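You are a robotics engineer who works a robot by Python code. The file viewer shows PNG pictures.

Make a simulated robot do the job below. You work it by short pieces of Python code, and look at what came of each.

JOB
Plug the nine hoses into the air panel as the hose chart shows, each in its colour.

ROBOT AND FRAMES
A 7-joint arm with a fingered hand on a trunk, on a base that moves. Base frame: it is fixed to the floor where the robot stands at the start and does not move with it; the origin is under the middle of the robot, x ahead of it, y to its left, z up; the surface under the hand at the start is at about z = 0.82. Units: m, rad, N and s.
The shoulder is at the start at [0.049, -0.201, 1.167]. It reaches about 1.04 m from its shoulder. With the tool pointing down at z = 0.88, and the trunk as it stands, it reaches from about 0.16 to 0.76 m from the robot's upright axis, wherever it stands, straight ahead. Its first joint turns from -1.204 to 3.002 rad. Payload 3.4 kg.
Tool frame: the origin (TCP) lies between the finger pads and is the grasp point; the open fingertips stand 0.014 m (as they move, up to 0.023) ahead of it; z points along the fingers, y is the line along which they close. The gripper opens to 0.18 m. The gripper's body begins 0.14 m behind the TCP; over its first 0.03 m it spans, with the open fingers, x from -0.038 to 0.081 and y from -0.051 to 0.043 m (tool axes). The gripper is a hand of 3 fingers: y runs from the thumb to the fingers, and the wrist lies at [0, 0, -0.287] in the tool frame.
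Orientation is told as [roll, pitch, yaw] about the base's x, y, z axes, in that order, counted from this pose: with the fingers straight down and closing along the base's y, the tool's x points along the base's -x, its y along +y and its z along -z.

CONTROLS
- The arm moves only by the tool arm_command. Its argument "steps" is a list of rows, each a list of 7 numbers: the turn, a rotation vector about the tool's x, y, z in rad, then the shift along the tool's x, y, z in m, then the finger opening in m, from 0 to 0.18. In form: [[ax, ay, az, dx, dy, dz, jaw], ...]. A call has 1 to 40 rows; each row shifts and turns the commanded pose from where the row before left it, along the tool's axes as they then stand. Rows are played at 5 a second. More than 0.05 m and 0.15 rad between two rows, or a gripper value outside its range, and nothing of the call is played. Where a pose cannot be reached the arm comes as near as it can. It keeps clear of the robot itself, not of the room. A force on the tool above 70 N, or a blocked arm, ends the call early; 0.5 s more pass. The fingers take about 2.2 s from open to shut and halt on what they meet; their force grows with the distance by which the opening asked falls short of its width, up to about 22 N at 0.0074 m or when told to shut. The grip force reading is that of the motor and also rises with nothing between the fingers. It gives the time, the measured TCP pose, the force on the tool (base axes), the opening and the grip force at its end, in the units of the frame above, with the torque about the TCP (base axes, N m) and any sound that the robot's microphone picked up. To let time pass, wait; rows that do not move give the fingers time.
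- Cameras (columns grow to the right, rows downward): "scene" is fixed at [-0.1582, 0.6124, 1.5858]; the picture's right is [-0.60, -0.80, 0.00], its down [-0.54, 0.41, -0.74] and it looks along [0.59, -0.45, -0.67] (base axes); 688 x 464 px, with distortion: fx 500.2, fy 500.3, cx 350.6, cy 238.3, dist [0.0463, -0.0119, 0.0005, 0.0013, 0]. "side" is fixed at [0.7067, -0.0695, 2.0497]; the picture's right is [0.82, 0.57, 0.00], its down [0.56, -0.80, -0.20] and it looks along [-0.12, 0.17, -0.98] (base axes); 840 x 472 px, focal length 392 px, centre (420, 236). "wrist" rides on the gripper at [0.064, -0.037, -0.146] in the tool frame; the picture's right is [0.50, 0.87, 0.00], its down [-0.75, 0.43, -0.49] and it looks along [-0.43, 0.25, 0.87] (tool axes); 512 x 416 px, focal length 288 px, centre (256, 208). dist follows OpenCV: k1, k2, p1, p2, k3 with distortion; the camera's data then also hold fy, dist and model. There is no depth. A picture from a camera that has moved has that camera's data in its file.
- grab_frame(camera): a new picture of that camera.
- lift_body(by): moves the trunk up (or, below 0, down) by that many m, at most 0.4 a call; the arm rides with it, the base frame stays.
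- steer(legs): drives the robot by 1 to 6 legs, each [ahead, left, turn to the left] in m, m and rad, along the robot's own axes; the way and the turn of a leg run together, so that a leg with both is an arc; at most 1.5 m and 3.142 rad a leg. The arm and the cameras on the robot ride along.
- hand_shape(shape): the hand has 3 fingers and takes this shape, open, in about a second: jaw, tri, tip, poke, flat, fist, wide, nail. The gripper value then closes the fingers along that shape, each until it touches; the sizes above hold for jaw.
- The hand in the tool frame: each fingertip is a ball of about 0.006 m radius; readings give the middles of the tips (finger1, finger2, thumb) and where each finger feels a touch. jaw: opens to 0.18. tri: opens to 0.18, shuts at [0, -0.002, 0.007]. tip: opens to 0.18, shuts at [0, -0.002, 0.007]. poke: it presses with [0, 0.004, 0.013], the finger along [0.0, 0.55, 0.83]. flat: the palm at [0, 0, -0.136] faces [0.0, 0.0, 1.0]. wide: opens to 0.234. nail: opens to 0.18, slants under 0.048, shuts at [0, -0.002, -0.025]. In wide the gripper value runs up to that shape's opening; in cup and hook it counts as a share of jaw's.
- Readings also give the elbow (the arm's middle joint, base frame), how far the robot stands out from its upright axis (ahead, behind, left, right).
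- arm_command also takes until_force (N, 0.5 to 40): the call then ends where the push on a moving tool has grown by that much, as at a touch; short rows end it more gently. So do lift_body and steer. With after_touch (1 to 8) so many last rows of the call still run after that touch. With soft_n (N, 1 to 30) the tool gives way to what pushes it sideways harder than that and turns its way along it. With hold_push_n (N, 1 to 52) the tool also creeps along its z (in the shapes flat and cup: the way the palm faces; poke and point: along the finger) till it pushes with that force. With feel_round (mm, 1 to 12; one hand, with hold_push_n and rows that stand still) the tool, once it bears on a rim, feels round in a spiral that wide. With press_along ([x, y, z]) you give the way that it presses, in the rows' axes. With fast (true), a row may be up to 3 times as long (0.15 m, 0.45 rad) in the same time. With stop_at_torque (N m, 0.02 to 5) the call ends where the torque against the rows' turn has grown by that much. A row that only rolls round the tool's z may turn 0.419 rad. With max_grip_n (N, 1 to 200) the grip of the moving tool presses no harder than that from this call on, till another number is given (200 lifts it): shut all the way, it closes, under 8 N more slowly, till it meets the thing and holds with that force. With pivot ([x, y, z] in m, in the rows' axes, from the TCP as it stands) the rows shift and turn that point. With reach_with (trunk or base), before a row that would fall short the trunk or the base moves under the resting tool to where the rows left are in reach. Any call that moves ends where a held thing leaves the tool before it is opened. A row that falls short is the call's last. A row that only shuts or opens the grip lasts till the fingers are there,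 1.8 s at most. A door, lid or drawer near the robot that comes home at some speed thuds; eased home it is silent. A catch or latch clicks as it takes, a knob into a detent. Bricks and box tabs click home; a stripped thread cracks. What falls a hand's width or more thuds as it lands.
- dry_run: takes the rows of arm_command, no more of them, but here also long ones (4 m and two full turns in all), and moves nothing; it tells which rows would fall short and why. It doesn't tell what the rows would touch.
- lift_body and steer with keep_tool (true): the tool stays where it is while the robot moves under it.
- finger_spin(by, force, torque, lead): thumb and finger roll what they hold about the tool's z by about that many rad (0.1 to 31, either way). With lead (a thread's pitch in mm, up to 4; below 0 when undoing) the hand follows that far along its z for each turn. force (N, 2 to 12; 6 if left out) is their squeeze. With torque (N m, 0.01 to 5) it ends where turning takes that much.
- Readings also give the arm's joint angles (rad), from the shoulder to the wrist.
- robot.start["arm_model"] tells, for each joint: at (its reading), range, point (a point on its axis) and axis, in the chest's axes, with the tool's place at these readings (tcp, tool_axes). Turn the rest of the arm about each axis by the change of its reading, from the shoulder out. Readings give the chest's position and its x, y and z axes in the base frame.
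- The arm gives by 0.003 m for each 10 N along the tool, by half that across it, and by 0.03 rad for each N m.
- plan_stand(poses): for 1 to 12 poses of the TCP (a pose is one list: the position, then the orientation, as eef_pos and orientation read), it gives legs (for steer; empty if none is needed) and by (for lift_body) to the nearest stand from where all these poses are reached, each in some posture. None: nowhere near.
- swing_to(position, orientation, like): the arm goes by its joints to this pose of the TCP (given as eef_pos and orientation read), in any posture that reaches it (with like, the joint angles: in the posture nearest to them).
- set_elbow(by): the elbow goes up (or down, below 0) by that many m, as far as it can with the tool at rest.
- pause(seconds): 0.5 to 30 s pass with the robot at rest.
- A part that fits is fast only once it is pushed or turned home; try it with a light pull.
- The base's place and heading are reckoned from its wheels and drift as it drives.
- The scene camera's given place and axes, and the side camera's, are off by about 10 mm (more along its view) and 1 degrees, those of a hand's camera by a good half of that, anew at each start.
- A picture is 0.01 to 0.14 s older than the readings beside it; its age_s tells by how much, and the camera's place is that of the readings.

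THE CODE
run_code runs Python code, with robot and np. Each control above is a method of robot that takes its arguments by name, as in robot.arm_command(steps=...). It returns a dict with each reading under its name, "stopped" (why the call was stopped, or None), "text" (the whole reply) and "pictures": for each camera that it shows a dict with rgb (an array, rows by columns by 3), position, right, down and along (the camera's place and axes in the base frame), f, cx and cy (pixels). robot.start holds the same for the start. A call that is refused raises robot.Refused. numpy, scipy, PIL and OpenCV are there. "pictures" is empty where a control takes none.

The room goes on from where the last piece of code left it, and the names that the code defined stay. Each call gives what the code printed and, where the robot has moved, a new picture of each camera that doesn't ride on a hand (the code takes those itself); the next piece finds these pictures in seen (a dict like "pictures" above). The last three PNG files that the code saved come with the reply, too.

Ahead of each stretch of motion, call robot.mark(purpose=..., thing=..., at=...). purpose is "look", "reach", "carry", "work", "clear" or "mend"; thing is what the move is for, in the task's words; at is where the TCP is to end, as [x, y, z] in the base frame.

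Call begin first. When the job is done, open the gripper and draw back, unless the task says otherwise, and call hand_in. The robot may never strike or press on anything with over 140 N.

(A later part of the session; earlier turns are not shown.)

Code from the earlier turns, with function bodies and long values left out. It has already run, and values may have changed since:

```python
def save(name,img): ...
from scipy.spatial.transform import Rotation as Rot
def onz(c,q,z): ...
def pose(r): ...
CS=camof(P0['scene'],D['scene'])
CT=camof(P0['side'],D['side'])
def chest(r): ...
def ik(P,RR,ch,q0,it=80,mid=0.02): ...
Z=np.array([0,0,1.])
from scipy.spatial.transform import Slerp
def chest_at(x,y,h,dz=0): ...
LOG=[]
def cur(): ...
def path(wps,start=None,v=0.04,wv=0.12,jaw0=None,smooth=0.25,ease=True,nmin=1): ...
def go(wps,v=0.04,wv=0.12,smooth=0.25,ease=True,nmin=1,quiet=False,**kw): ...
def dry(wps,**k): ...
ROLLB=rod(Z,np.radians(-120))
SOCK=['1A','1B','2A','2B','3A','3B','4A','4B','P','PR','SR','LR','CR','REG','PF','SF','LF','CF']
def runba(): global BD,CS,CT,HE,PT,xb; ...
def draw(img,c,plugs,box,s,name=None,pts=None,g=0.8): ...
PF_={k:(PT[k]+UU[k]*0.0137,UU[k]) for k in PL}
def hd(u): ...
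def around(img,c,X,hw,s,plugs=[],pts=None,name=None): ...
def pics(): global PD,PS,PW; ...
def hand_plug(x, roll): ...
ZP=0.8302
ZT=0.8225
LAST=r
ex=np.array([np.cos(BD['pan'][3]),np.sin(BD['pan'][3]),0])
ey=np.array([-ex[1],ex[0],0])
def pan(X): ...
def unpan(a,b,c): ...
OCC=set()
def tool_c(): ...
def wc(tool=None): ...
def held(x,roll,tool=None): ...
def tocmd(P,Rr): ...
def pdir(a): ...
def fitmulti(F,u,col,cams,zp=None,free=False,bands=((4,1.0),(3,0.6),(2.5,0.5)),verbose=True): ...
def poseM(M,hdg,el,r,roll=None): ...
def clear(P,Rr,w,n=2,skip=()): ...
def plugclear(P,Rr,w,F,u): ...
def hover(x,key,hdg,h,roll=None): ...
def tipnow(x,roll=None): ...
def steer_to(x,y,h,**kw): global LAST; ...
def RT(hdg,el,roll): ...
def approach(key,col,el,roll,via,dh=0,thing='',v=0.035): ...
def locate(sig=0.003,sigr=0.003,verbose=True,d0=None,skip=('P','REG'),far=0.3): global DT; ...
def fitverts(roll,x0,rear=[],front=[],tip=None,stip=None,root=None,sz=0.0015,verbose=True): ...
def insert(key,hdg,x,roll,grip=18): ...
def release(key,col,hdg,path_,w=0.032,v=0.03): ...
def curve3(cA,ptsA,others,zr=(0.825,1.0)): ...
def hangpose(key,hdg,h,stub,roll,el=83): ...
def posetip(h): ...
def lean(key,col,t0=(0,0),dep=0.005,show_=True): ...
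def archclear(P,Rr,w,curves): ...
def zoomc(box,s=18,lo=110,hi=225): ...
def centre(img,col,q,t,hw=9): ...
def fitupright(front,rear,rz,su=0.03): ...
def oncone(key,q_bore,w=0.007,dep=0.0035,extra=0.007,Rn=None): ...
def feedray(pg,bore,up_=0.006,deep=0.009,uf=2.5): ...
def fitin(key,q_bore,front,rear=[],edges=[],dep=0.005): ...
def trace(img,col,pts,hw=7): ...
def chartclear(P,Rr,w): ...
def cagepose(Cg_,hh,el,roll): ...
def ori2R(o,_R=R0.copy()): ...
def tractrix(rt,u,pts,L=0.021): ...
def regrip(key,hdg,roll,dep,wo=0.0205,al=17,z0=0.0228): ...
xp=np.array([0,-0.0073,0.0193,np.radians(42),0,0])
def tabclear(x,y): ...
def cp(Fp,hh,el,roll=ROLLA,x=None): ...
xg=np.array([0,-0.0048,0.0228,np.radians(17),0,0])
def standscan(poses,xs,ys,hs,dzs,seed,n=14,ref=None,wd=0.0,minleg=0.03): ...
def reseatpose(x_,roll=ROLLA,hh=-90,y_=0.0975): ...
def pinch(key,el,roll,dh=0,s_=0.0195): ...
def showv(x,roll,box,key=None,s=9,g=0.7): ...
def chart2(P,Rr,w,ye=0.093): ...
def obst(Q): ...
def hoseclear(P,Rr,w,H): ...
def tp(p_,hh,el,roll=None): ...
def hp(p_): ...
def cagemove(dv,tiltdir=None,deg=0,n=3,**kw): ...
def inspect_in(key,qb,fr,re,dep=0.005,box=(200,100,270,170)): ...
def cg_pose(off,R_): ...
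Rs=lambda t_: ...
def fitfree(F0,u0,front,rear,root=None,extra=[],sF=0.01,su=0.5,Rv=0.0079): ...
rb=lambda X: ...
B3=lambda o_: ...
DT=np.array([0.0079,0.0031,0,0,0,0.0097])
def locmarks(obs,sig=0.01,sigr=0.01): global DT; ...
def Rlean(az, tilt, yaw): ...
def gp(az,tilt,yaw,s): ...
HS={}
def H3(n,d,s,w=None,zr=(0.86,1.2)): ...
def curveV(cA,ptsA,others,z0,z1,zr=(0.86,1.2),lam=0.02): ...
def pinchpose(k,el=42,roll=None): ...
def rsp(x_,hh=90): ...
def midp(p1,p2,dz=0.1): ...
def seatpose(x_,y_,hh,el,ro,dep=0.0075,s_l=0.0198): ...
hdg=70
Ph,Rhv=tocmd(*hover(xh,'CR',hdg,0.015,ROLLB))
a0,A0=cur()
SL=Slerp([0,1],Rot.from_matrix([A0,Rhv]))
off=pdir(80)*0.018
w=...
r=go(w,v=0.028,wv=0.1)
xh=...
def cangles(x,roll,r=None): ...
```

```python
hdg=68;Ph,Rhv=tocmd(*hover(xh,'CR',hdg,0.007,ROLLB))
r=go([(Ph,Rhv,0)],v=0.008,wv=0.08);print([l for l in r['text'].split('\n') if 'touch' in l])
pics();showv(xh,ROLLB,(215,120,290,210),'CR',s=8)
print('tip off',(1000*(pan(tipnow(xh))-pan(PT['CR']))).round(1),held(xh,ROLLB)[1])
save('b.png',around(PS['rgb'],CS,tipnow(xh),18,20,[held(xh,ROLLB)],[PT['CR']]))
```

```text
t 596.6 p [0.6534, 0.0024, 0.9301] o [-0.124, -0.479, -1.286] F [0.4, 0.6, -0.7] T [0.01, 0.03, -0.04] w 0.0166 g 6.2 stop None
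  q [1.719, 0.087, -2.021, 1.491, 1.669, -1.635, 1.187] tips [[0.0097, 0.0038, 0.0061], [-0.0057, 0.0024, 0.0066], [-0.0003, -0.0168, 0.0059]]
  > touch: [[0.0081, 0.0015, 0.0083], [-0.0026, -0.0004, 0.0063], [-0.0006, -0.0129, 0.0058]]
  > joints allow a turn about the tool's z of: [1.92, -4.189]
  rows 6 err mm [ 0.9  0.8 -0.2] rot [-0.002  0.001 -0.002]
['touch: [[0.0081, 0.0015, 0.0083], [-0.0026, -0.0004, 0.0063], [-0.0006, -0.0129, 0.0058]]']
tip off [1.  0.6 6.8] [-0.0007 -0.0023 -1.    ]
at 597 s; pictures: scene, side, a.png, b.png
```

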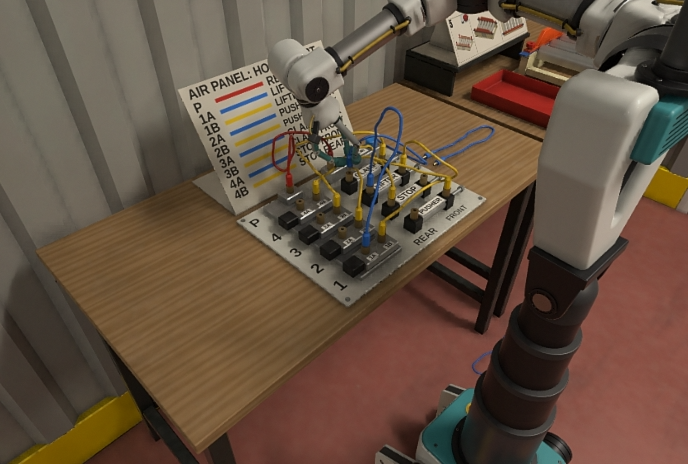

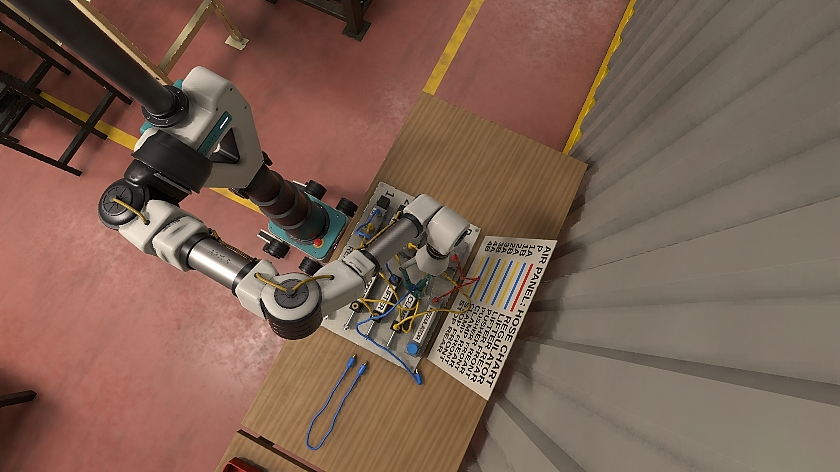

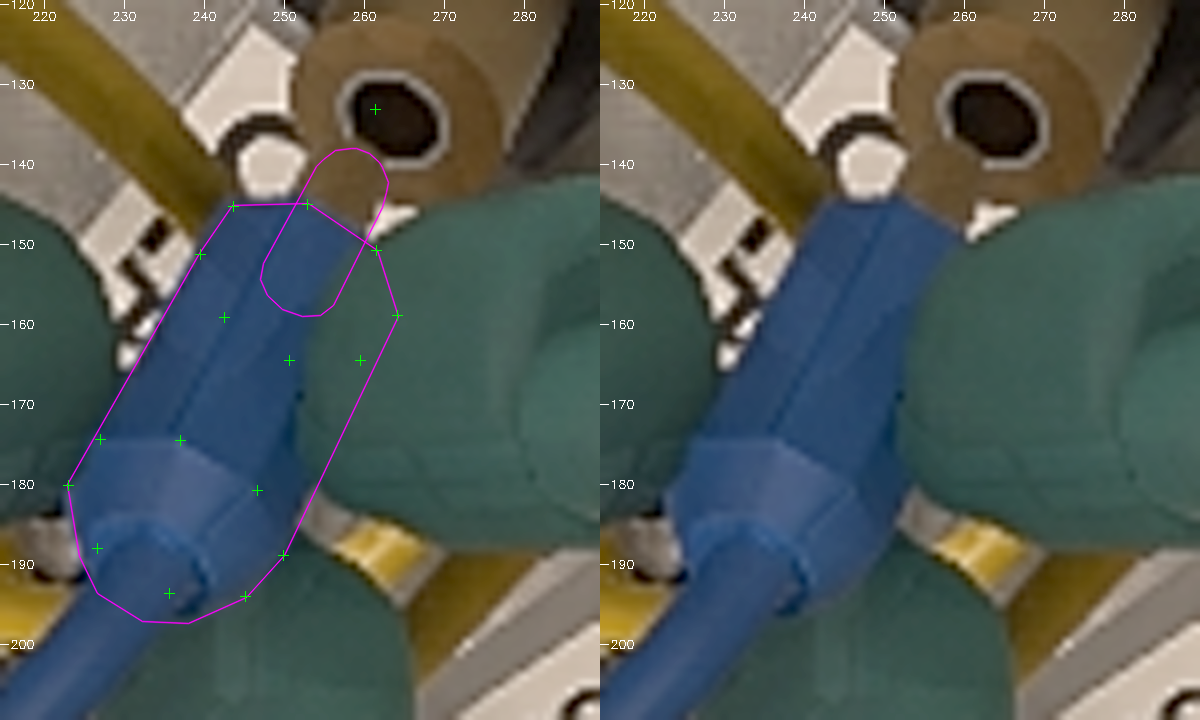

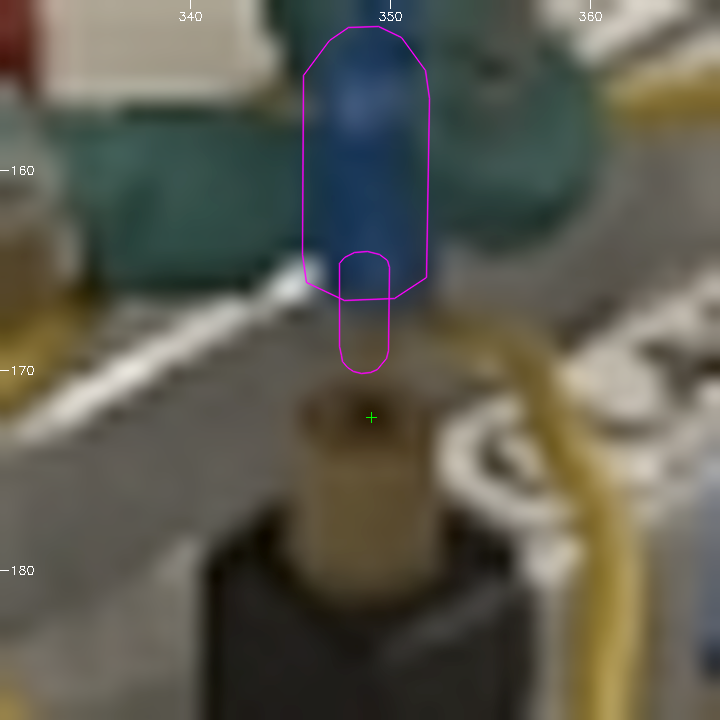

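```python
locmarks({'CR':(263.7,134.3)},sig=0.004,sigr=0.001)
x0=xh.copy();x0[2]=0.023
xh=fitverts(ROLLB,x0,rear=[(226.5,174.4),(236.4,174.5),(245.6,180.5)],front=[(242.2,144.4),(251.7,143.8),(260.3,149.3)],root=(232.5,191.3),sz=0.001)
print('tip off',(1000*(pan(tipnow(xh))-pan(PT['CR']))).round(1),held(xh,ROLLB)[1]);cangles(xh,ROLLB)
ok=insert('CR',hdg,xh,ROLLB,grip=16);print(ok)
pics();showv(xh,ROLLB,(205,120,290,220),'CR',s=7)
save('b.png',around(PS['rgb'],CS,PT['CR']+Z*0.01,24,14,[],None))
```

```text
DT [-0.4 -3.7  0.  -0.   0.  -2.5] [[-0.0, -0.0]]
x [-7.6 -7.7 22.8] [ 27.5  -9.8 -71.1] tip(tool) [17.6 -1.6 35.9] res [[-0.2, -0.2, -0.2, -0.1, 0.5, -0.2], [0.1, -0.5, -0.3, 0.1, -0.1, 0.3], [], [], [-0.5, 0.3], [-0.6, -1.9, 1.1]] stations [14.4 21.4 21. ]
tip off [-2.1 -0.   6.1] [-0.033   0.0119 -0.9994]
angles [ 20. 106. 237.] gaps [ 86. 131. 143.] stations [14.4 21.4 21. ]
fed 6.4 mm [-0.4, 1.1, 3.3] False []
push [  0.   -0.8 -20.3] [-2.1, 0.0, 15.3] False ['heard: snap'] [[0.0001, 0.0061, 0.0027], [-0.0061, 0.004, 0.0082], [0.0006, -0.0169, 0.0062]]
True
at 600 s; pictures: scene, side, a.png, b.png
```

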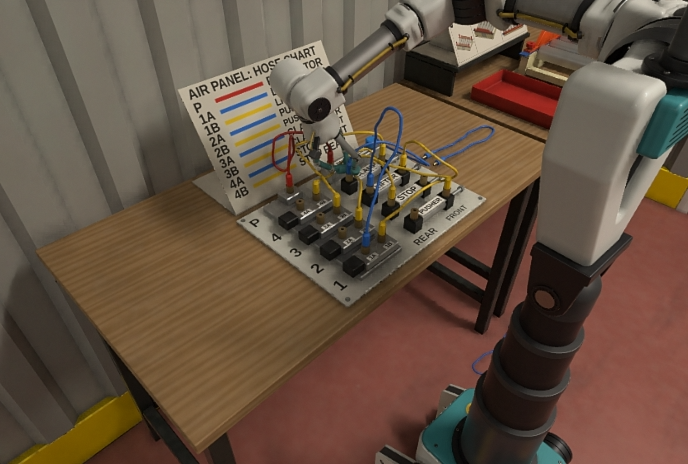

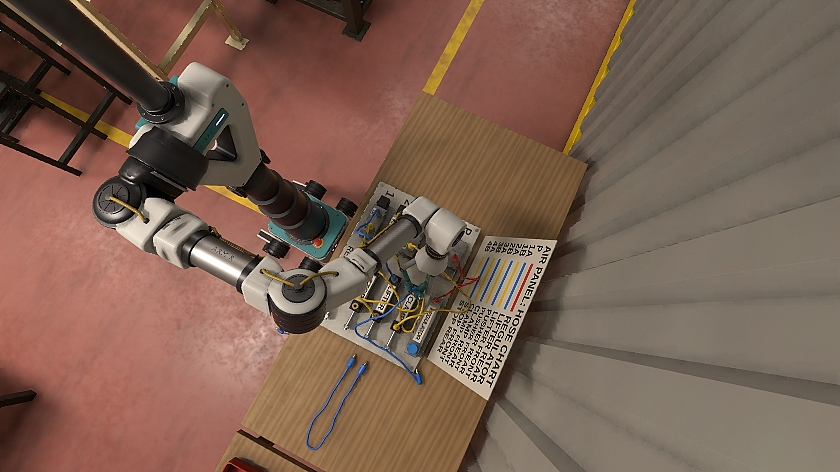

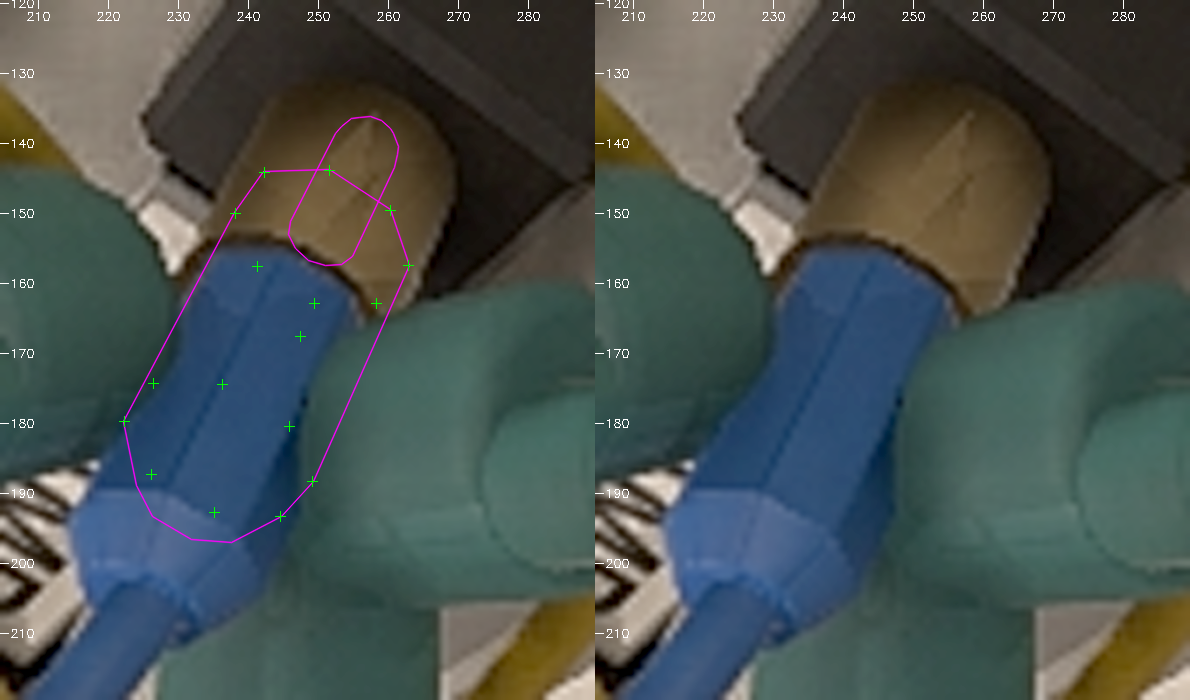

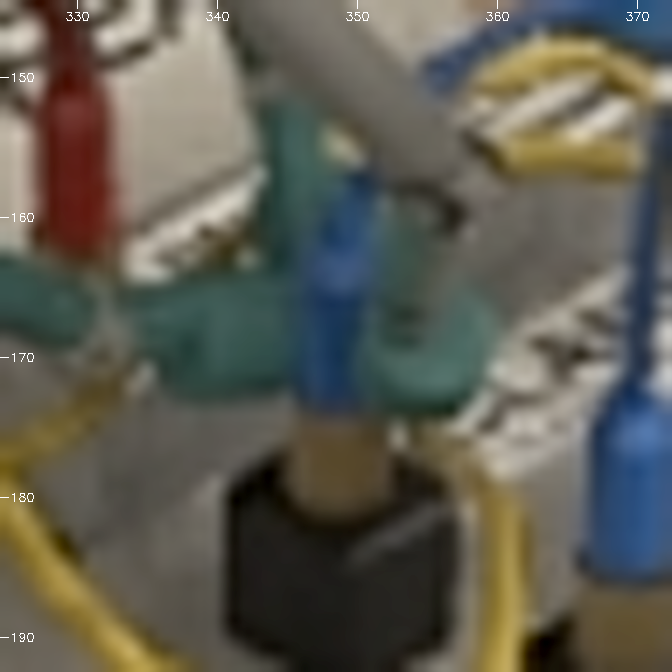

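```python
draw(PD['rgb'],CT,[],(340,300,445,400),10,'a.png',[unpan(0.3055,-0.3795,0.829)])
draw(PS['rgb'],CS,[],(345,115,455,185),10,'b.png')
draw(PW['rgb'],wc(),[],(0,0,512,416),2,'c.png')
```

```text
at 600 s; pictures: a.png, b.png, c.png
```

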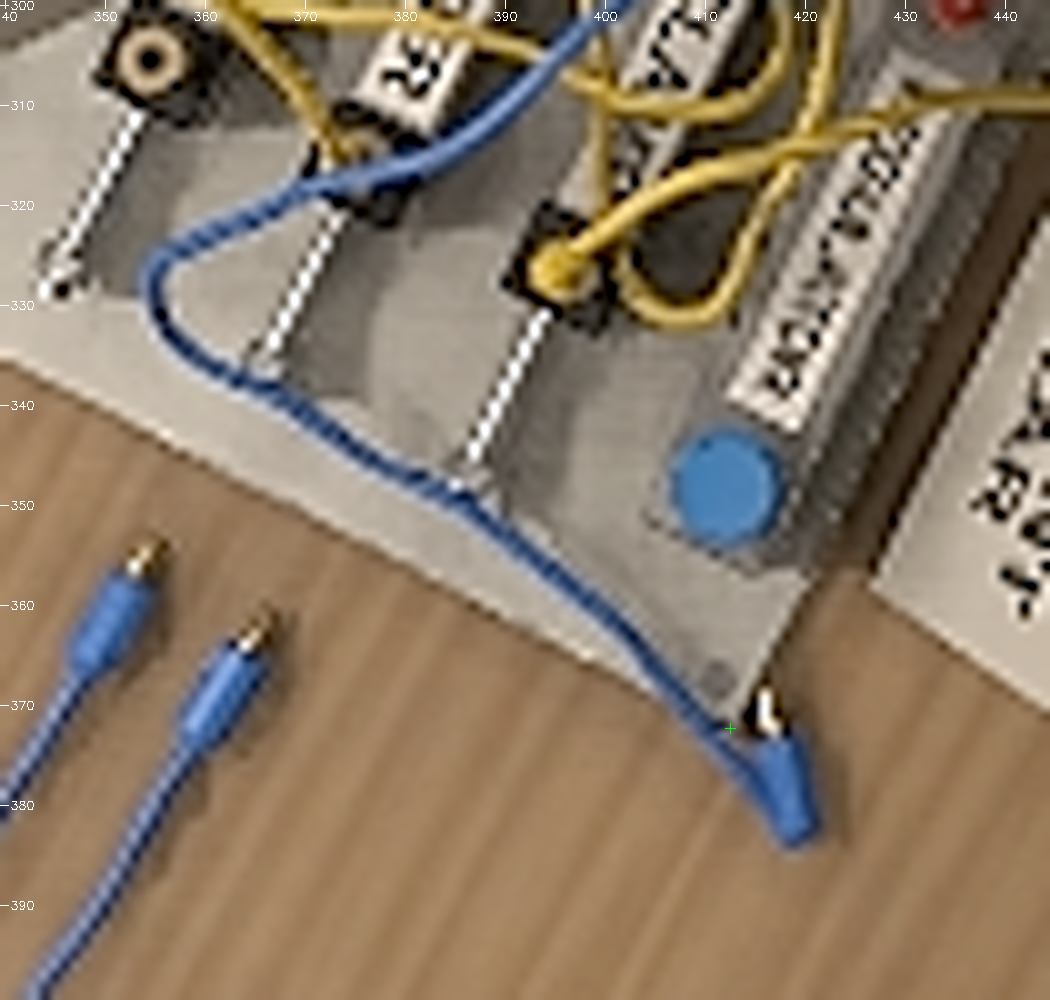

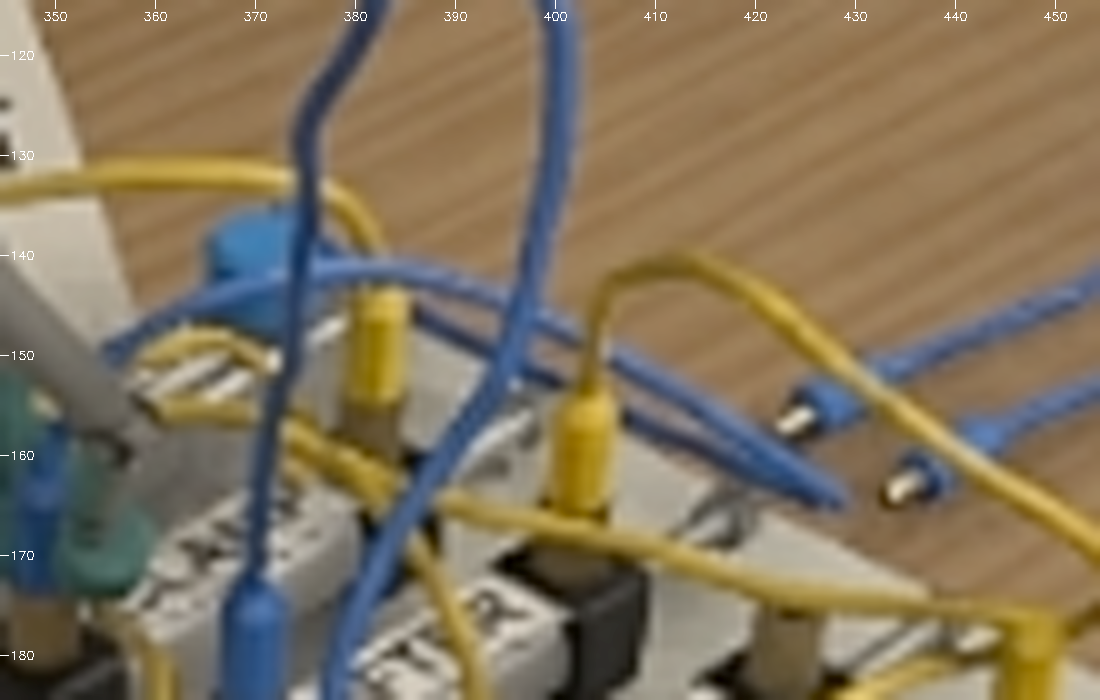

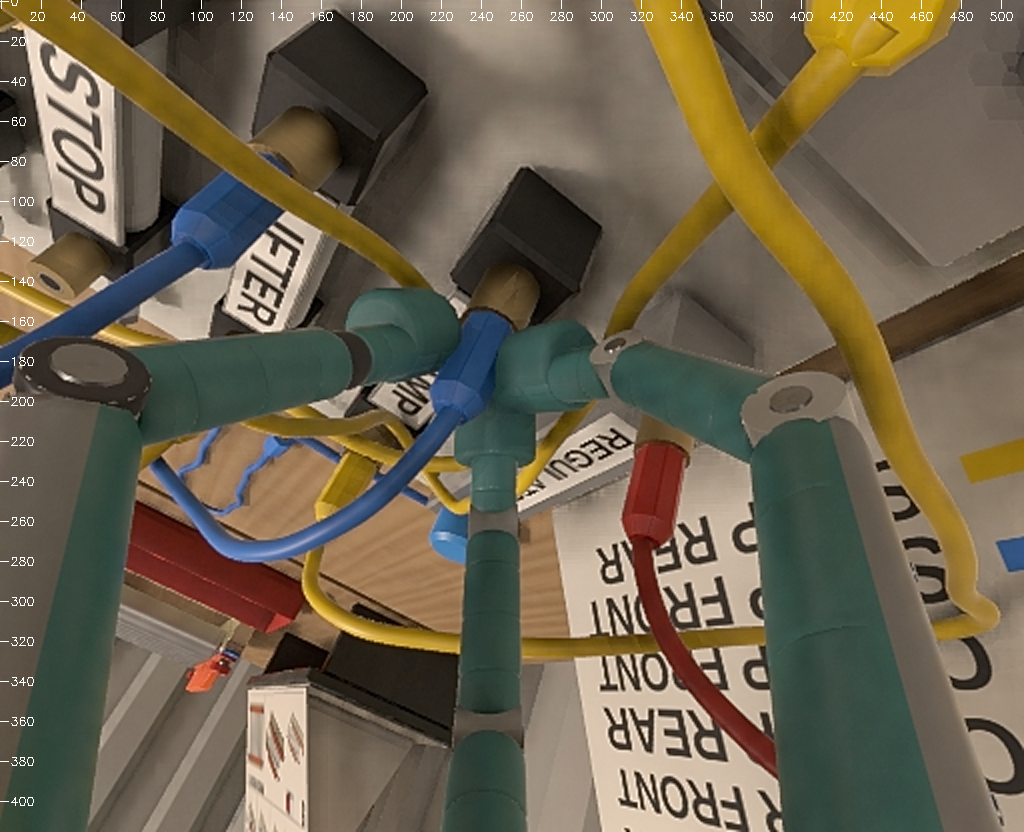

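```python
a0,A0=cur();Rv_=RT(85,88,ROLLB);Rm=Slerp([0,1],Rot.from_matrix([A0,Rv_]))(0.35).as_matrix()
T1=unpan(0.222,-0.128,0.985);T2=unpan(0.235,-0.16,1.045);T3=unpan(0.255,-0.30,1.04)
w=[(a0+Z*0.026+pdir(75)*0.006,A0,0.03),(T1,Rm,0.03),(T2,Rv_,0.03),(T3,RT(85,72,ROLLB),0.03)]
r=dry(w,v=0.03)
for p_,R_,j in path(w,v=0.03): print(pan(p_).round(3),clear(p_+DT[:3],R_,0.03,1),archclear(p_+DT[:3],R_,0.03,{n:v for n,v in HS.items() if n in('1A','P','3B')}))
assert 'every row' in r['text']
release('CR','B',75,[(T1-a0-Z*0.008,Rm),(T2-a0-Z*0.008,Rv_),(T3-a0-Z*0.008,RT(85,72,ROLLB))],w=0.03)
draw(PW['rgb'],wc(),[],(0,0,512,416),2,'a.png',[PT['s3']]+[PT[k] for k in SOCK if k not in OCC])
```

```text
14 every row is in reach
fingertips at the last pose, as now bent (base frame): [[0.726, -0.129, 1.033], [0.727, -0.133, 1.027], [0.707, -0.14, 1.026]]
[ 0.209 -0.153  0.91 ] [(8.9, 'CR', 'f1', 0)] (0.003, '3B', 13)
[ 0.211 -0.147  0.931] [(29.9, 'CR', 'f1', 0)] (0.016, '3B', 10)
[ 0.216 -0.138  0.957] [(47.2, 'REG', 'f2', 0)] (0.033, '3B', 7)
[ 0.221 -0.13   0.982] [(64.6, 'REG', 'f2', 0)] (0.042, 'P', 12)
[ 0.225 -0.136  0.999] [(77.3, 'REG', 'f2', 0)] (0.053, 'P', 9)
[ 0.229 -0.144  1.016] [(90.0, 'REG', 'f2', 0)] (0.065, 'P', 24)
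[ 0.232 -0.153  1.032] [(103.9, 'REG', 'f2', 0)] (0.076, 'P', 24)
[ 0.236 -0.166  1.044] [(115.4, 'REG', 'f2', 0)] (0.083, '3B', 24)
[ 0.24  -0.193  1.044] [(118.7, 'REG', 'f1', 0)] (0.077, '3B', 24)
[ 0.244 -0.22   1.043] [(119.3, 'CF', 'th', 0)] (0.073, '3B', 48)
[ 0.248 -0.248  1.042] [(112.2, 'CF', 'th', 0)] (0.072, '3B', 48)
[ 0.251 -0.275  1.041] [(109.9, 'CF', 'th', 0)] (0.08, '3B', 48)
[ 0.254 -0.292  1.04 ] [(110.8, 'CF', 'th', 0)] (0.087, '3B', 0)
[ 0.255 -0.3    1.04 ] [(112.0, 'CF', 'th', 0)] (0.091, '3B', 0)
eased [0.9, 0.6, 0.9] []
[0.0, -0.4, 0.3] None []
at 606 s; pictures: scene, side, a.png
```

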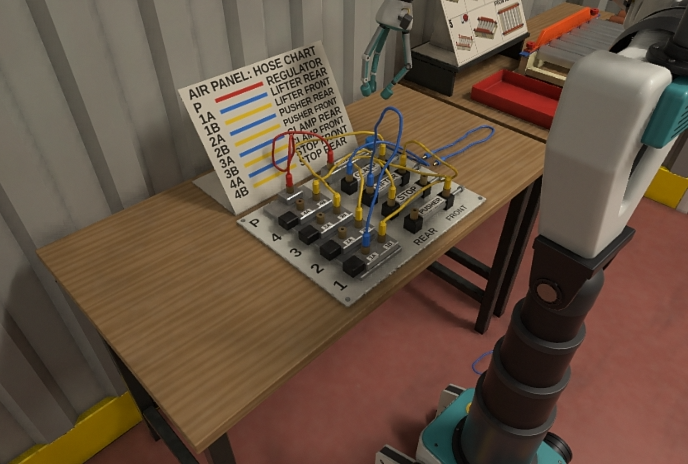

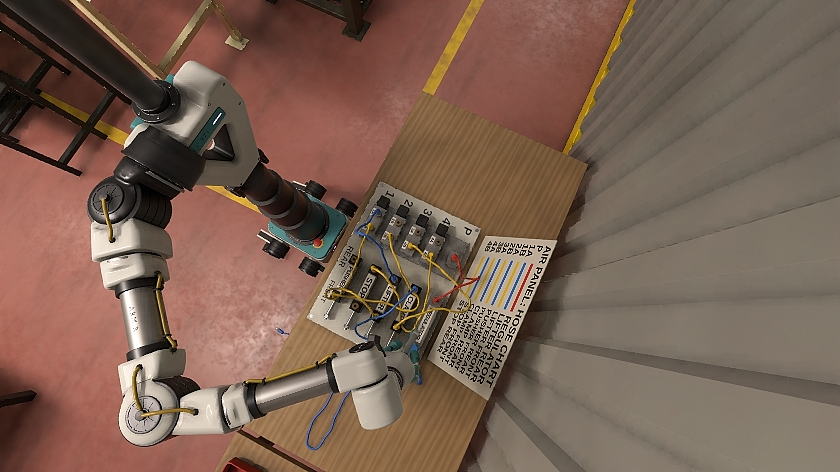

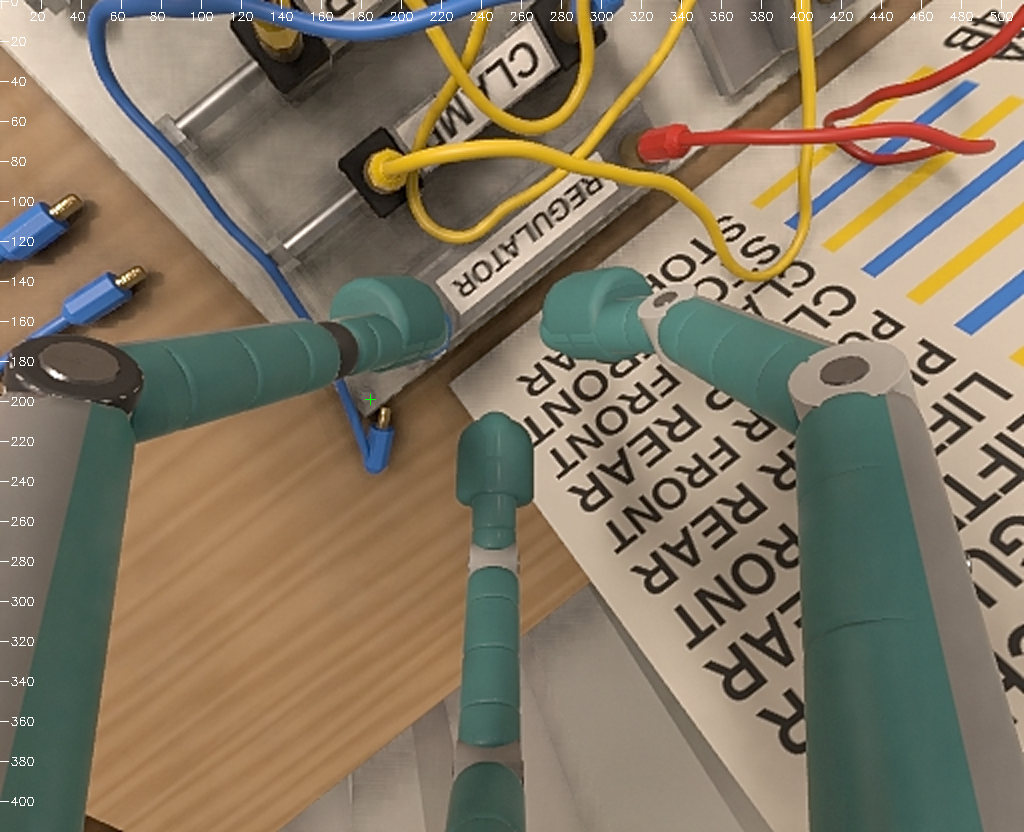

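```python
X1=onz(wc(),(191,213),ZP);X2=onz(wc(),(187,233),ZP);u0=(X1-X2)/np.linalg.norm(X1-X2)
PF_['B4b']=fitmulti(X1,u0,'B',[(wc(),PW['rgb'],'w')],bands=((3,1.0),(2.5,0.6),(2,0.5)))
Hw=[(130,3),(80,-1),(56,6),(48,22),(54,42),(68,60),(85,75),(100,97),(115,115),(134,131),(151,160),(171,192),(178,210),(185,228)]
Hd=[(404,298),(392,309),(383,315.5),(370,318.5),(360,322.5),(355,327),(356,333),(365,338),(376,345),(386,350),(395,357),(403,364),(409,371),(417,380)]
Hs=[(353,152),(365,144.5),(380,141),(392,143.5),(405,149.5),(418,157),(428,164),(420,162),(407,156),(396,151),(386,146),(376,139)]
C=curve3(CT,Hd,[(CS,Hs),(wc(),Hw)],zr=(0.823,1.05));print(np.c_[pan(C[:,:3]),C[:,3]].round(3))
C2=curve3(CT,Hd,[(wc(),Hw)],zr=(0.823,0.9));print(np.c_[pan(C2[5:,:3]),C2[5:,3]].round(3))
draw(PW['rgb'],wc(),[PF_['B4b']],(150,170,230,250),11,'a.png',[PT['s3'],unpan(0.3055,-0.3795,0.829)])
F,u=PF_['B4b'];print(F,pan(F-u*0.031))
```

```text
F [ 0.3166 -0.3764  0.8302] hdg(panel) 128.5 pitch 0.0 rms [('w', 368, 0.3)]
[[  0.185  -0.196   0.823 117.371]
 [  0.17   -0.241   0.87   79.438]
 [  0.159  -0.268   0.923  45.384]
 [  0.13   -0.291   0.924   2.225]
 [  0.107  -0.315   0.9     1.151]
 [  0.097  -0.335   0.877   0.566]
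 [  0.106  -0.349   0.866   0.409]
 [  0.137  -0.35    0.872   0.126]
 [  0.175  -0.353   0.872   0.41 ]
 [  0.207  -0.355   0.854   0.304]
 [  0.239  -0.359   0.866   1.299]
 [  0.269  -0.368   0.853   0.804]
 [  0.294  -0.38    0.838   0.323]
 [  0.327  -0.393   0.827   1.167]]
[[ 0.097 -0.335  0.875  0.09 ]
 [ 0.106 -0.35   0.865  0.101]
 [ 0.137 -0.35   0.872  0.059]
 [ 0.175 -0.353  0.877  0.242]
 [ 0.207 -0.354  0.857  0.184]
 [ 0.24  -0.356  0.897  0.032]
 [ 0.269 -0.366  0.873  0.045]
 [ 0.292 -0.374  0.886  0.044]
 [ 0.327 -0.394  0.824  0.672]]
[ 0.7923 -0.2004  0.8302] [ 0.3359 -0.4006  0.8302]
at 606 s; pictures: a.png
```

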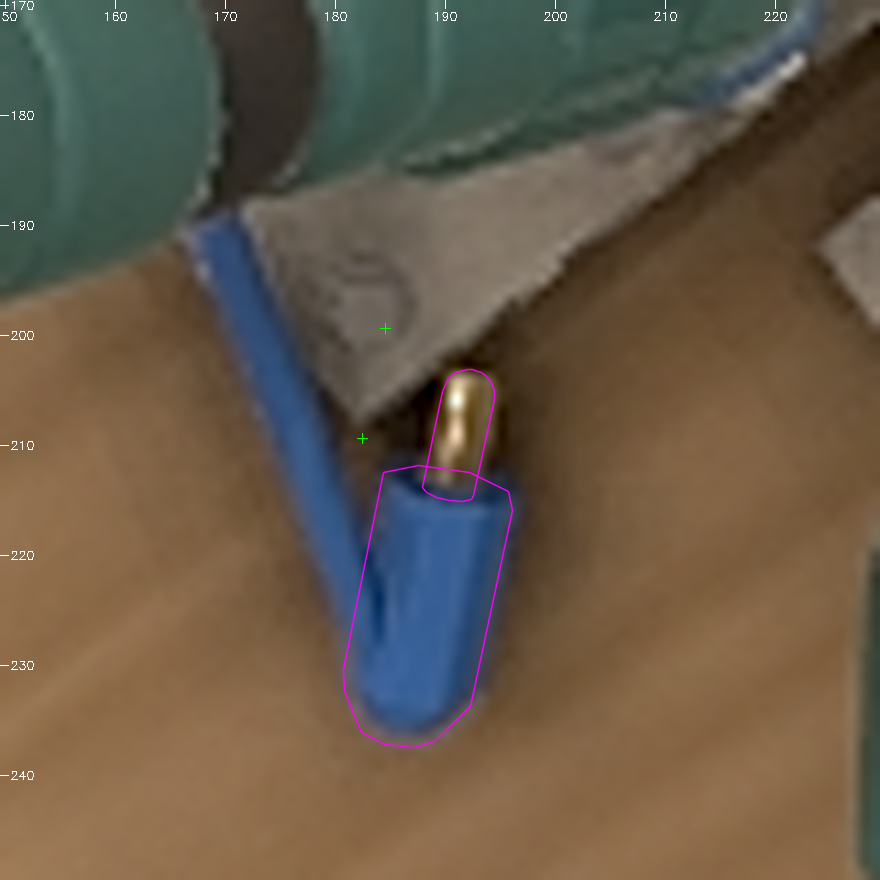

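```python
F,u=PF_['B4b'];root=F-u*0.0305
HB=np.array([root,unpan(0.294,-0.380,0.837),unpan(0.269,-0.368,0.847),unpan(0.239,-0.359,0.854),unpan(0.207,-0.355,0.857),unpan(0.175,-0.353,0.864),unpan(0.137,-0.35,0.868),unpan(0.106,-0.349,0.868),unpan(0.097,-0.335,0.877),unpan(0.107,-0.315,0.9),unpan(0.13,-0.291,0.924),unpan(0.16,-0.262,0.955),unpan(0.185,-0.22,0.965),unpan(0.2,-0.18,0.95),PT['CR']+Z*0.031])
for el in (42,48):
  for dh in (-8,0,8):
    for s_ in (0.0195,0.022):
        P_,R_=poseM(F-u*s_+Z*(0.005+ZT-F[2]),128.5+dh,el,0.0158,ROLLB)
        print(el,dh,s_,hoseclear(P_,R_,0.0212,HB),hoseclear(P_,R_,0.017,HB),plugclear(P_,R_,0.0212,F,u),clear(P_,R_,0.0212,2,skip=('table',)))
pp=poseM(F-u*0.021+Z*(0.0025+ZT-F[2]),128.5,43,0.0158,ROLLB)
up1=(pp[0]+Z*0.12-ey*0.05-ex*0.03,pp[1])
f3=hover(xp,'3A',95,-0.008);g3=hover(xg,'3A',95,-0.015)
mid=(unpan(0.2,-0.2,1.15),RT(110,90,ROLLB))
res=standscan([pp,up1,mid,f3,g3],[0.10,0.13,0.155,0.17],[-0.1,-0.05,0.0,0.05],[0.2,0.4,0.6,0.8],[0.0,0.11],np.array([1.1,0.9,-1.3,1.0,2.4,-1.5,-1.2]),n=14)
```

```text
42 -8 0.0195 [9.2 7.9 0.3] [ 7.8  6.5 -1.7] [2.2 1.  1.1] [(16.4, 'plate', 'f1', 0), (46.0, 'chart', 'f1', 0)]
42 -8 0.022 [8.8 6.8 1. ] [ 7.2  5.6 -1. ] [2.2 1.1 1.1] [(17.5, 'plate', 'f1', 0), (47.5, 'chart', 'f1', 0)]
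42 0 0.0195 [7.7 9.1 0.9] [ 6.3  7.5 -1.2] [2.  1.2 1.2] [(15.2, 'plate', 'f1', 0), (46.9, 'chart', 'f2', 0)]
42 0 0.022 [7.2 7.8 1.9] [ 5.9  6.6 -0.1] [2.  1.2 1.2] [(16.2, 'plate', 'f1', 0), (48.9, 'chart', 'f2', 0)]
42 8 0.0195 [6.2 9.7 1.6] [ 4.8  8.2 -0.5] [2.2 1.1 1. ] [(14.2, 'plate', 'f1', 0), (45.4, 'chart', 'f2', 0)]
42 8 0.022 [5.7 8.8 2.2] [4.6 7.1 0.1] [2.2 1.1 1.1] [(15.3, 'plate', 'f1', 0), (47.4, 'chart', 'f2', 0)]
48 -8 0.0195 [8.8 7.9 0.3] [ 7.4  6.6 -1.7] [0.5 1.  1.1] [(14.4, 'plate', 'f1', 0), (44.1, 'chart', 'f1', 0)]
48 -8 0.022 [8.2 6.8 1. ] [ 6.9  5.6 -1. ] [0.4 1.1 1.1] [(15.5, 'plate', 'f1', 0), (45.6, 'chart', 'f1', 0)]
48 0 0.0195 [7.  9.1 0.9] [ 5.7  7.6 -1.2] [0.3 1.2 1.2] [(13.1, 'plate', 'f1', 0), (46.0, 'chart', 'f1', 0)]
48 0 0.022 [6.3 7.8 1.9] [ 5.1  6.6 -0.1] [0.2 1.2 1.2] [(14.1, 'plate', 'f1', 0), (47.4, 'chart', 'f1', 0)]
48 8 0.0195 [5.2 9.7 1.6] [ 4.   8.2 -0.5] [0.5 1.1 1. ] [(11.9, 'plate', 'f1', 0), (45.4, 'chart', 'f2', 0)]
48 8 0.022 [4.5 8.8 2.2] [3.3 7.1 0.1] [0.4 1.1 1.1] [(12.9, 'plate', 'f1', 0), (47.4, 'chart', 'f2', 0)]
0.26 (0.13, -0.1, 0.6, 0.11) [0.34, 0.26, 0.3, 0.26, 0.57] [ 1.25  1.04 -1.48  0.78  2.32 -1.67 -1.11]
0.23 (0.155, -0.1, 0.6, 0.11) [0.42, 0.3, 0.23, 0.27, 0.57] [ 1.2   1.14 -1.44  0.99  2.32 -1.59 -1.04]
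0.2 (0.13, -0.05, 0.6, 0.11) [0.26, 0.2, 0.23, 0.31, 0.46] [ 1.24  1.04 -1.5   0.65  2.32 -1.75 -1.22]
0.2 (0.17, -0.1, 0.6, 0.11) [0.46, 0.33, 0.2, 0.27, 0.55] [ 1.16  1.19 -1.41  1.1   2.31 -1.55 -1.  ]
0.18 (0.155, -0.05, 0.4, 0.11) [0.28, 0.24, 0.29, 0.18, 0.55] [ 1.34  0.82 -1.61  0.66  2.32 -1.73 -1.18]
0.17 (0.155, -0.05, 0.6, 0.11) [0.36, 0.24, 0.17, 0.32, 0.42] [ 1.19  1.17 -1.46  0.91  2.33 -1.65 -1.13]
0.17 (0.17, -0.05, 0.4, 0.11) [0.34, 0.27, 0.25, 0.17, 0.53] [ 1.34  0.9  -1.61  0.83  2.32 -1.66 -1.12]
0.15 (0.155, 0.0, 0.4, 0.11) [0.15, 0.16, 0.23, 0.29, 0.41] [ 1.29  0.78 -1.44  0.45  2.16 -1.86 -1.3 ]
0.15 (0.17, -0.1, 0.6, 0.0) [0.36, 0.15, 0.23, 0.25, 0.54] [ 1.38  1.33 -1.44  1.29  2.33 -1.64 -0.82]
0.14 (0.155, -0.1, 0.6, 0.0) [0.33, 0.14, 0.24, 0.24, 0.56] [ 1.41  1.28 -1.48  1.2   2.34 -1.67 -0.85]
0.14 (0.17, -0.05, 0.4, 0.0) [0.28, 0.14, 0.32, 0.17, 0.51] [ 1.55  1.05 -1.65  1.07  2.36 -1.72 -0.93]
0.13 (0.17, -0.05, 0.6, 0.11) [0.4, 0.26, 0.13, 0.33, 0.4] [ 1.15  1.22 -1.42  1.02  2.33 -1.61 -1.1 ]
0.12 (0.13, -0.1, 0.6, 0.0) [0.28, 0.12, 0.25, 0.23, 0.56] [ 1.47  1.2  -1.54  1.04  2.34 -1.72 -0.91]
0.12 (0.155, -0.05, 0.4, 0.0) [0.25, 0.12, 0.32, 0.18, 0.54] [ 1.56  0.99 -1.67  0.96  2.36 -1.76 -0.97]
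at 606 s; pictures: none, as the robot has not moved
```

```python
q=np.array(LAST['joint angles'])
for t in (0.5,1):
    st=np.array([0.075,0,0.089,0.11])*(1-t)+np.array([0.135,-0.1,0.6,0.11])*t
    q,e,m,el=ik(*cur(),chest_at(*st),q);print(e,m,q.round(2),el.round(2));assert e<1e-3 and m>0.1
robot.mark(purpose='reach',thing='second plug of the blue hose in CR',at=[float(v) for v in pp[0]])
r=steer_to(0.135,-0.1,0.6,keep_tool=True)
pics();draw(PW['rgb'],wc(),[PF_[k] for k in ['B3a','B3b','B4b']],(0,0,512,300),2,'a.png',[PT['s3'],unpan(0.3055,-0.3795,0.829),PT['CF']+Z*0.031,PT['REG']+Z*0.031])
draw(PW['rgb'],wc(),[PF_['B4b']],(150,170,230,250),10,'b.png',[PT['s3'],unpan(0.3055,-0.3795,0.829)])
```

```text
8.1342421487578e-08 0.5040551964445585 [ 1.8   1.22 -1.62  2.01  1.8  -1.35  0.53] [ 0.49 -0.5   1.3 ]
4.633124273459411e-05 0.26485810059476256 [ 1.84  1.56 -1.63  2.25  1.75 -1.36  0.7 ] [ 0.54 -0.53  1.28]
t 610.1 p [0.7203, -0.1406, 1.0335] o [0.158, 0.274, -0.976] F [0.4, -0.1, -0.2] T [0.02, 0.02, -0.04] w 0.0284 g 0.1 stop None
  q [1.66, 1.494, -1.625, 2.197, 1.691, -1.292, 0.705] tips [[0.0195, 0.0107, 0.0086], [-0.0189, 0.0112, 0.0077], [0.0003, -0.0208, 0.0075]]
base [0.1325, -0.1025, 0.593]
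at 610 s; pictures: scene, side, a.png, b.png
```

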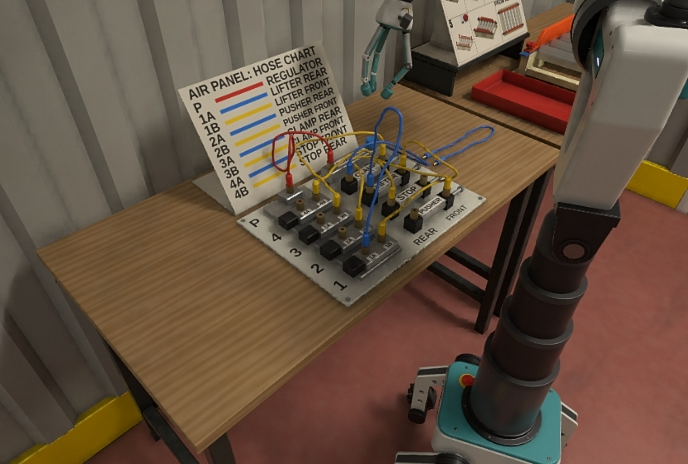

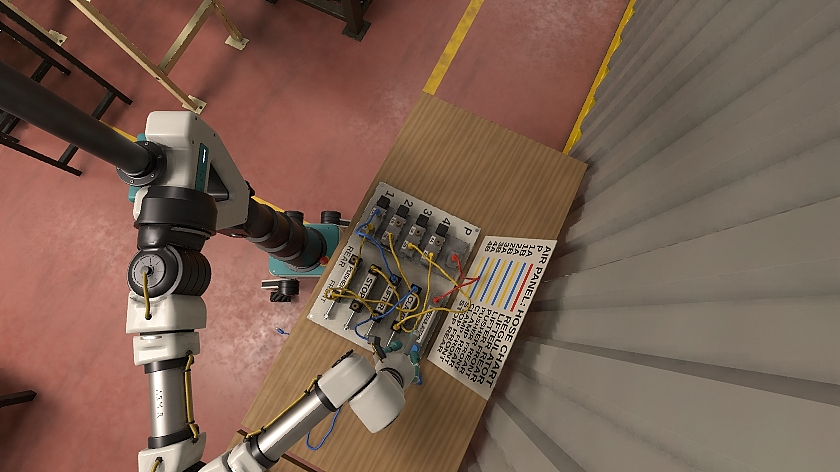

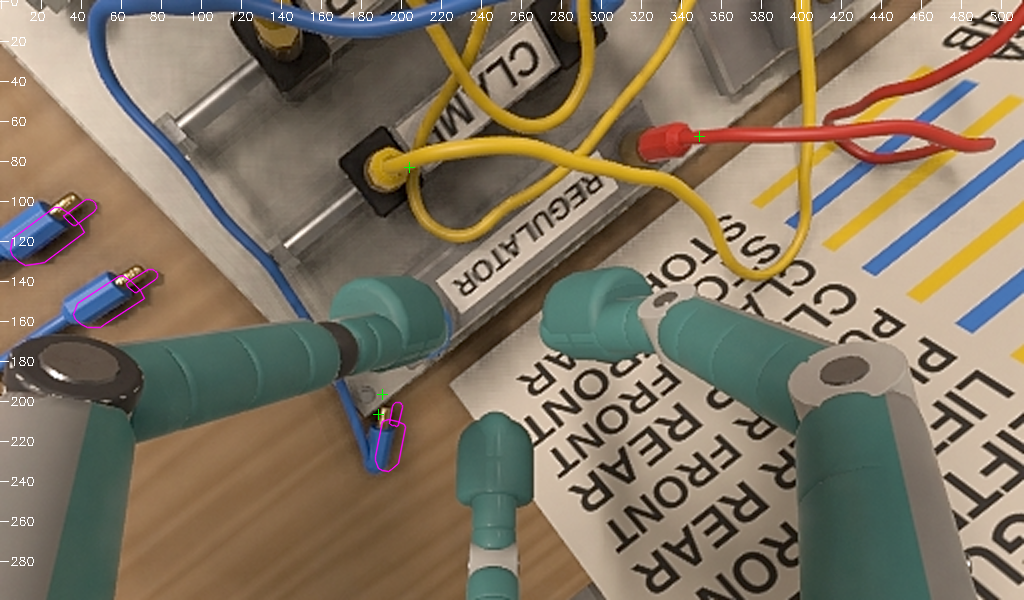

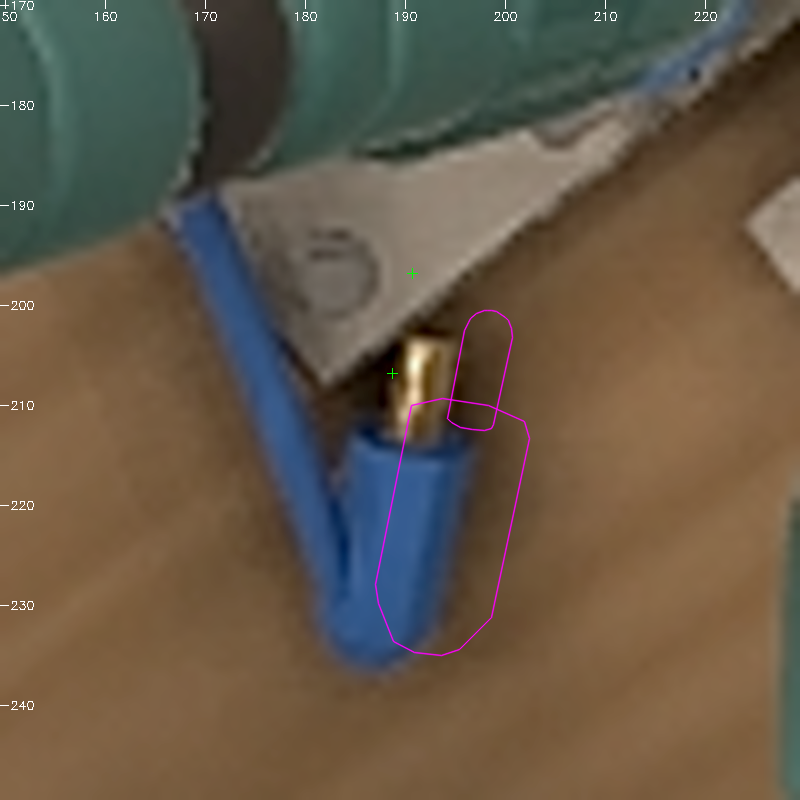

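```python
ap,Ap=pose(LOG[-2]);an,An=cur();print((an-ap)*1000,Rot.from_matrix(An@Ap.T).as_rotvec())
DT[:2]-=(an-ap)[:2];DT[5]-=Rot.from_matrix(An@Ap.T).as_rotvec()[2]
locmarks({'s3':(182.7,197.2)},sig=0.005,sigr=0.0005)
PF_['B4b']=fitmulti(*PF_['B4b'],'B',[(wc(),PW['rgb'],'w')],bands=((3,1.0),(2.5,0.6),(2,0.5)))
a0,A0=cur();Pp,Rp=tocmd(*pp)
via=[(unpan(0.315,-0.40,0.94),Slerp([0,1],Rot.from_matrix([A0,Rp]))(0.7).as_matrix(),0.03)]
for p_,R_,j in path(via+[(Pp+Z*0.04,Rp,0.03)],v=0.035): print(clear(p_+DT[:3],R_,0.03,1),archclear(p_+DT[:3],R_,0.03,{'3B':HS['3B'],'B':HB}),pan(p_-R_[:,2]*0.287).round(3))
F,u=approach('B4b','B',43,ROLLB,via,thing='second plug of the blue hose in CR')
draw(PW['rgb'],wc(),[PF_['B4b']],(170,120,300,240),8,'c.png',[PT['s3'],unpan(0.3055,-0.3795,0.829)])
```

```text
[-0.2 -8.5 -0.6] [ 0.0038  0.0015 -0.0113]
DT [ 3.9  4.2  0.  -0.  -0.1  8.8] [[0.0, 0.0]]
F [ 0.32   -0.3764  0.8302] hdg(panel) 128.4 pitch 0.0 rms [('w', 369, 0.31)]
[(103.1, 'CF', 'th', 0)] (0.086, '3B', 0) [ 0.257 -0.41   1.296]
[(99.8, 'CF', 'th', 0)] (0.087, '3B', 0) [ 0.277 -0.436  1.278]
[(87.9, 'knob', 'f2', 0)] (0.094, '3B', 0) [ 0.303 -0.467  1.254]
[(77.9, 'knob', 'th', 0)] (0.103, '3B', 0) [ 0.33  -0.496  1.23 ]
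[(74.7, 'knob', 'f1', 0)] (0.1, 'B', 48) [ 0.357 -0.523  1.204]
[(70.5, 'knob', 'f1', 0)] (0.089, 'B', 48) [ 0.385 -0.546  1.176]
[(64.4, 'knob', 'f1', 0)] (0.072, 'B', 48) [ 0.411 -0.559  1.143]
[(54.9, 'chart', 'f2', 0)] (0.047, 'B', 48) [ 0.434 -0.562  1.106]
[(42.4, 'table', 'f2', 0)] (0.032, 'B', 48) [ 0.447 -0.562  1.083]
[(34.6, 'table', 'f2', 0)] (0.024, 'B', 48) [ 0.454 -0.562  1.071]
11 every row is in reach
fingertips at the last pose, as now bent (base frame): [[0.79, -0.2, 0.861], [0.82, -0.202, 0.837], [0.794, -0.229, 0.837]]
err [0.6 0.5 2.7] [0.0, 0.2, -0.5] [1.234, 0.974, -1.607, 0.721, 2.389, -1.646, -1.122]
F [ 0.3207 -0.3769  0.8302] hdg(panel) 132.8 pitch 0.0 rms [('w', 849, 0.28)]
  moved [ 0.7 -0.5 -0. ]
at 614 s; pictures: scene, side, a.png, b.png, c.png
```

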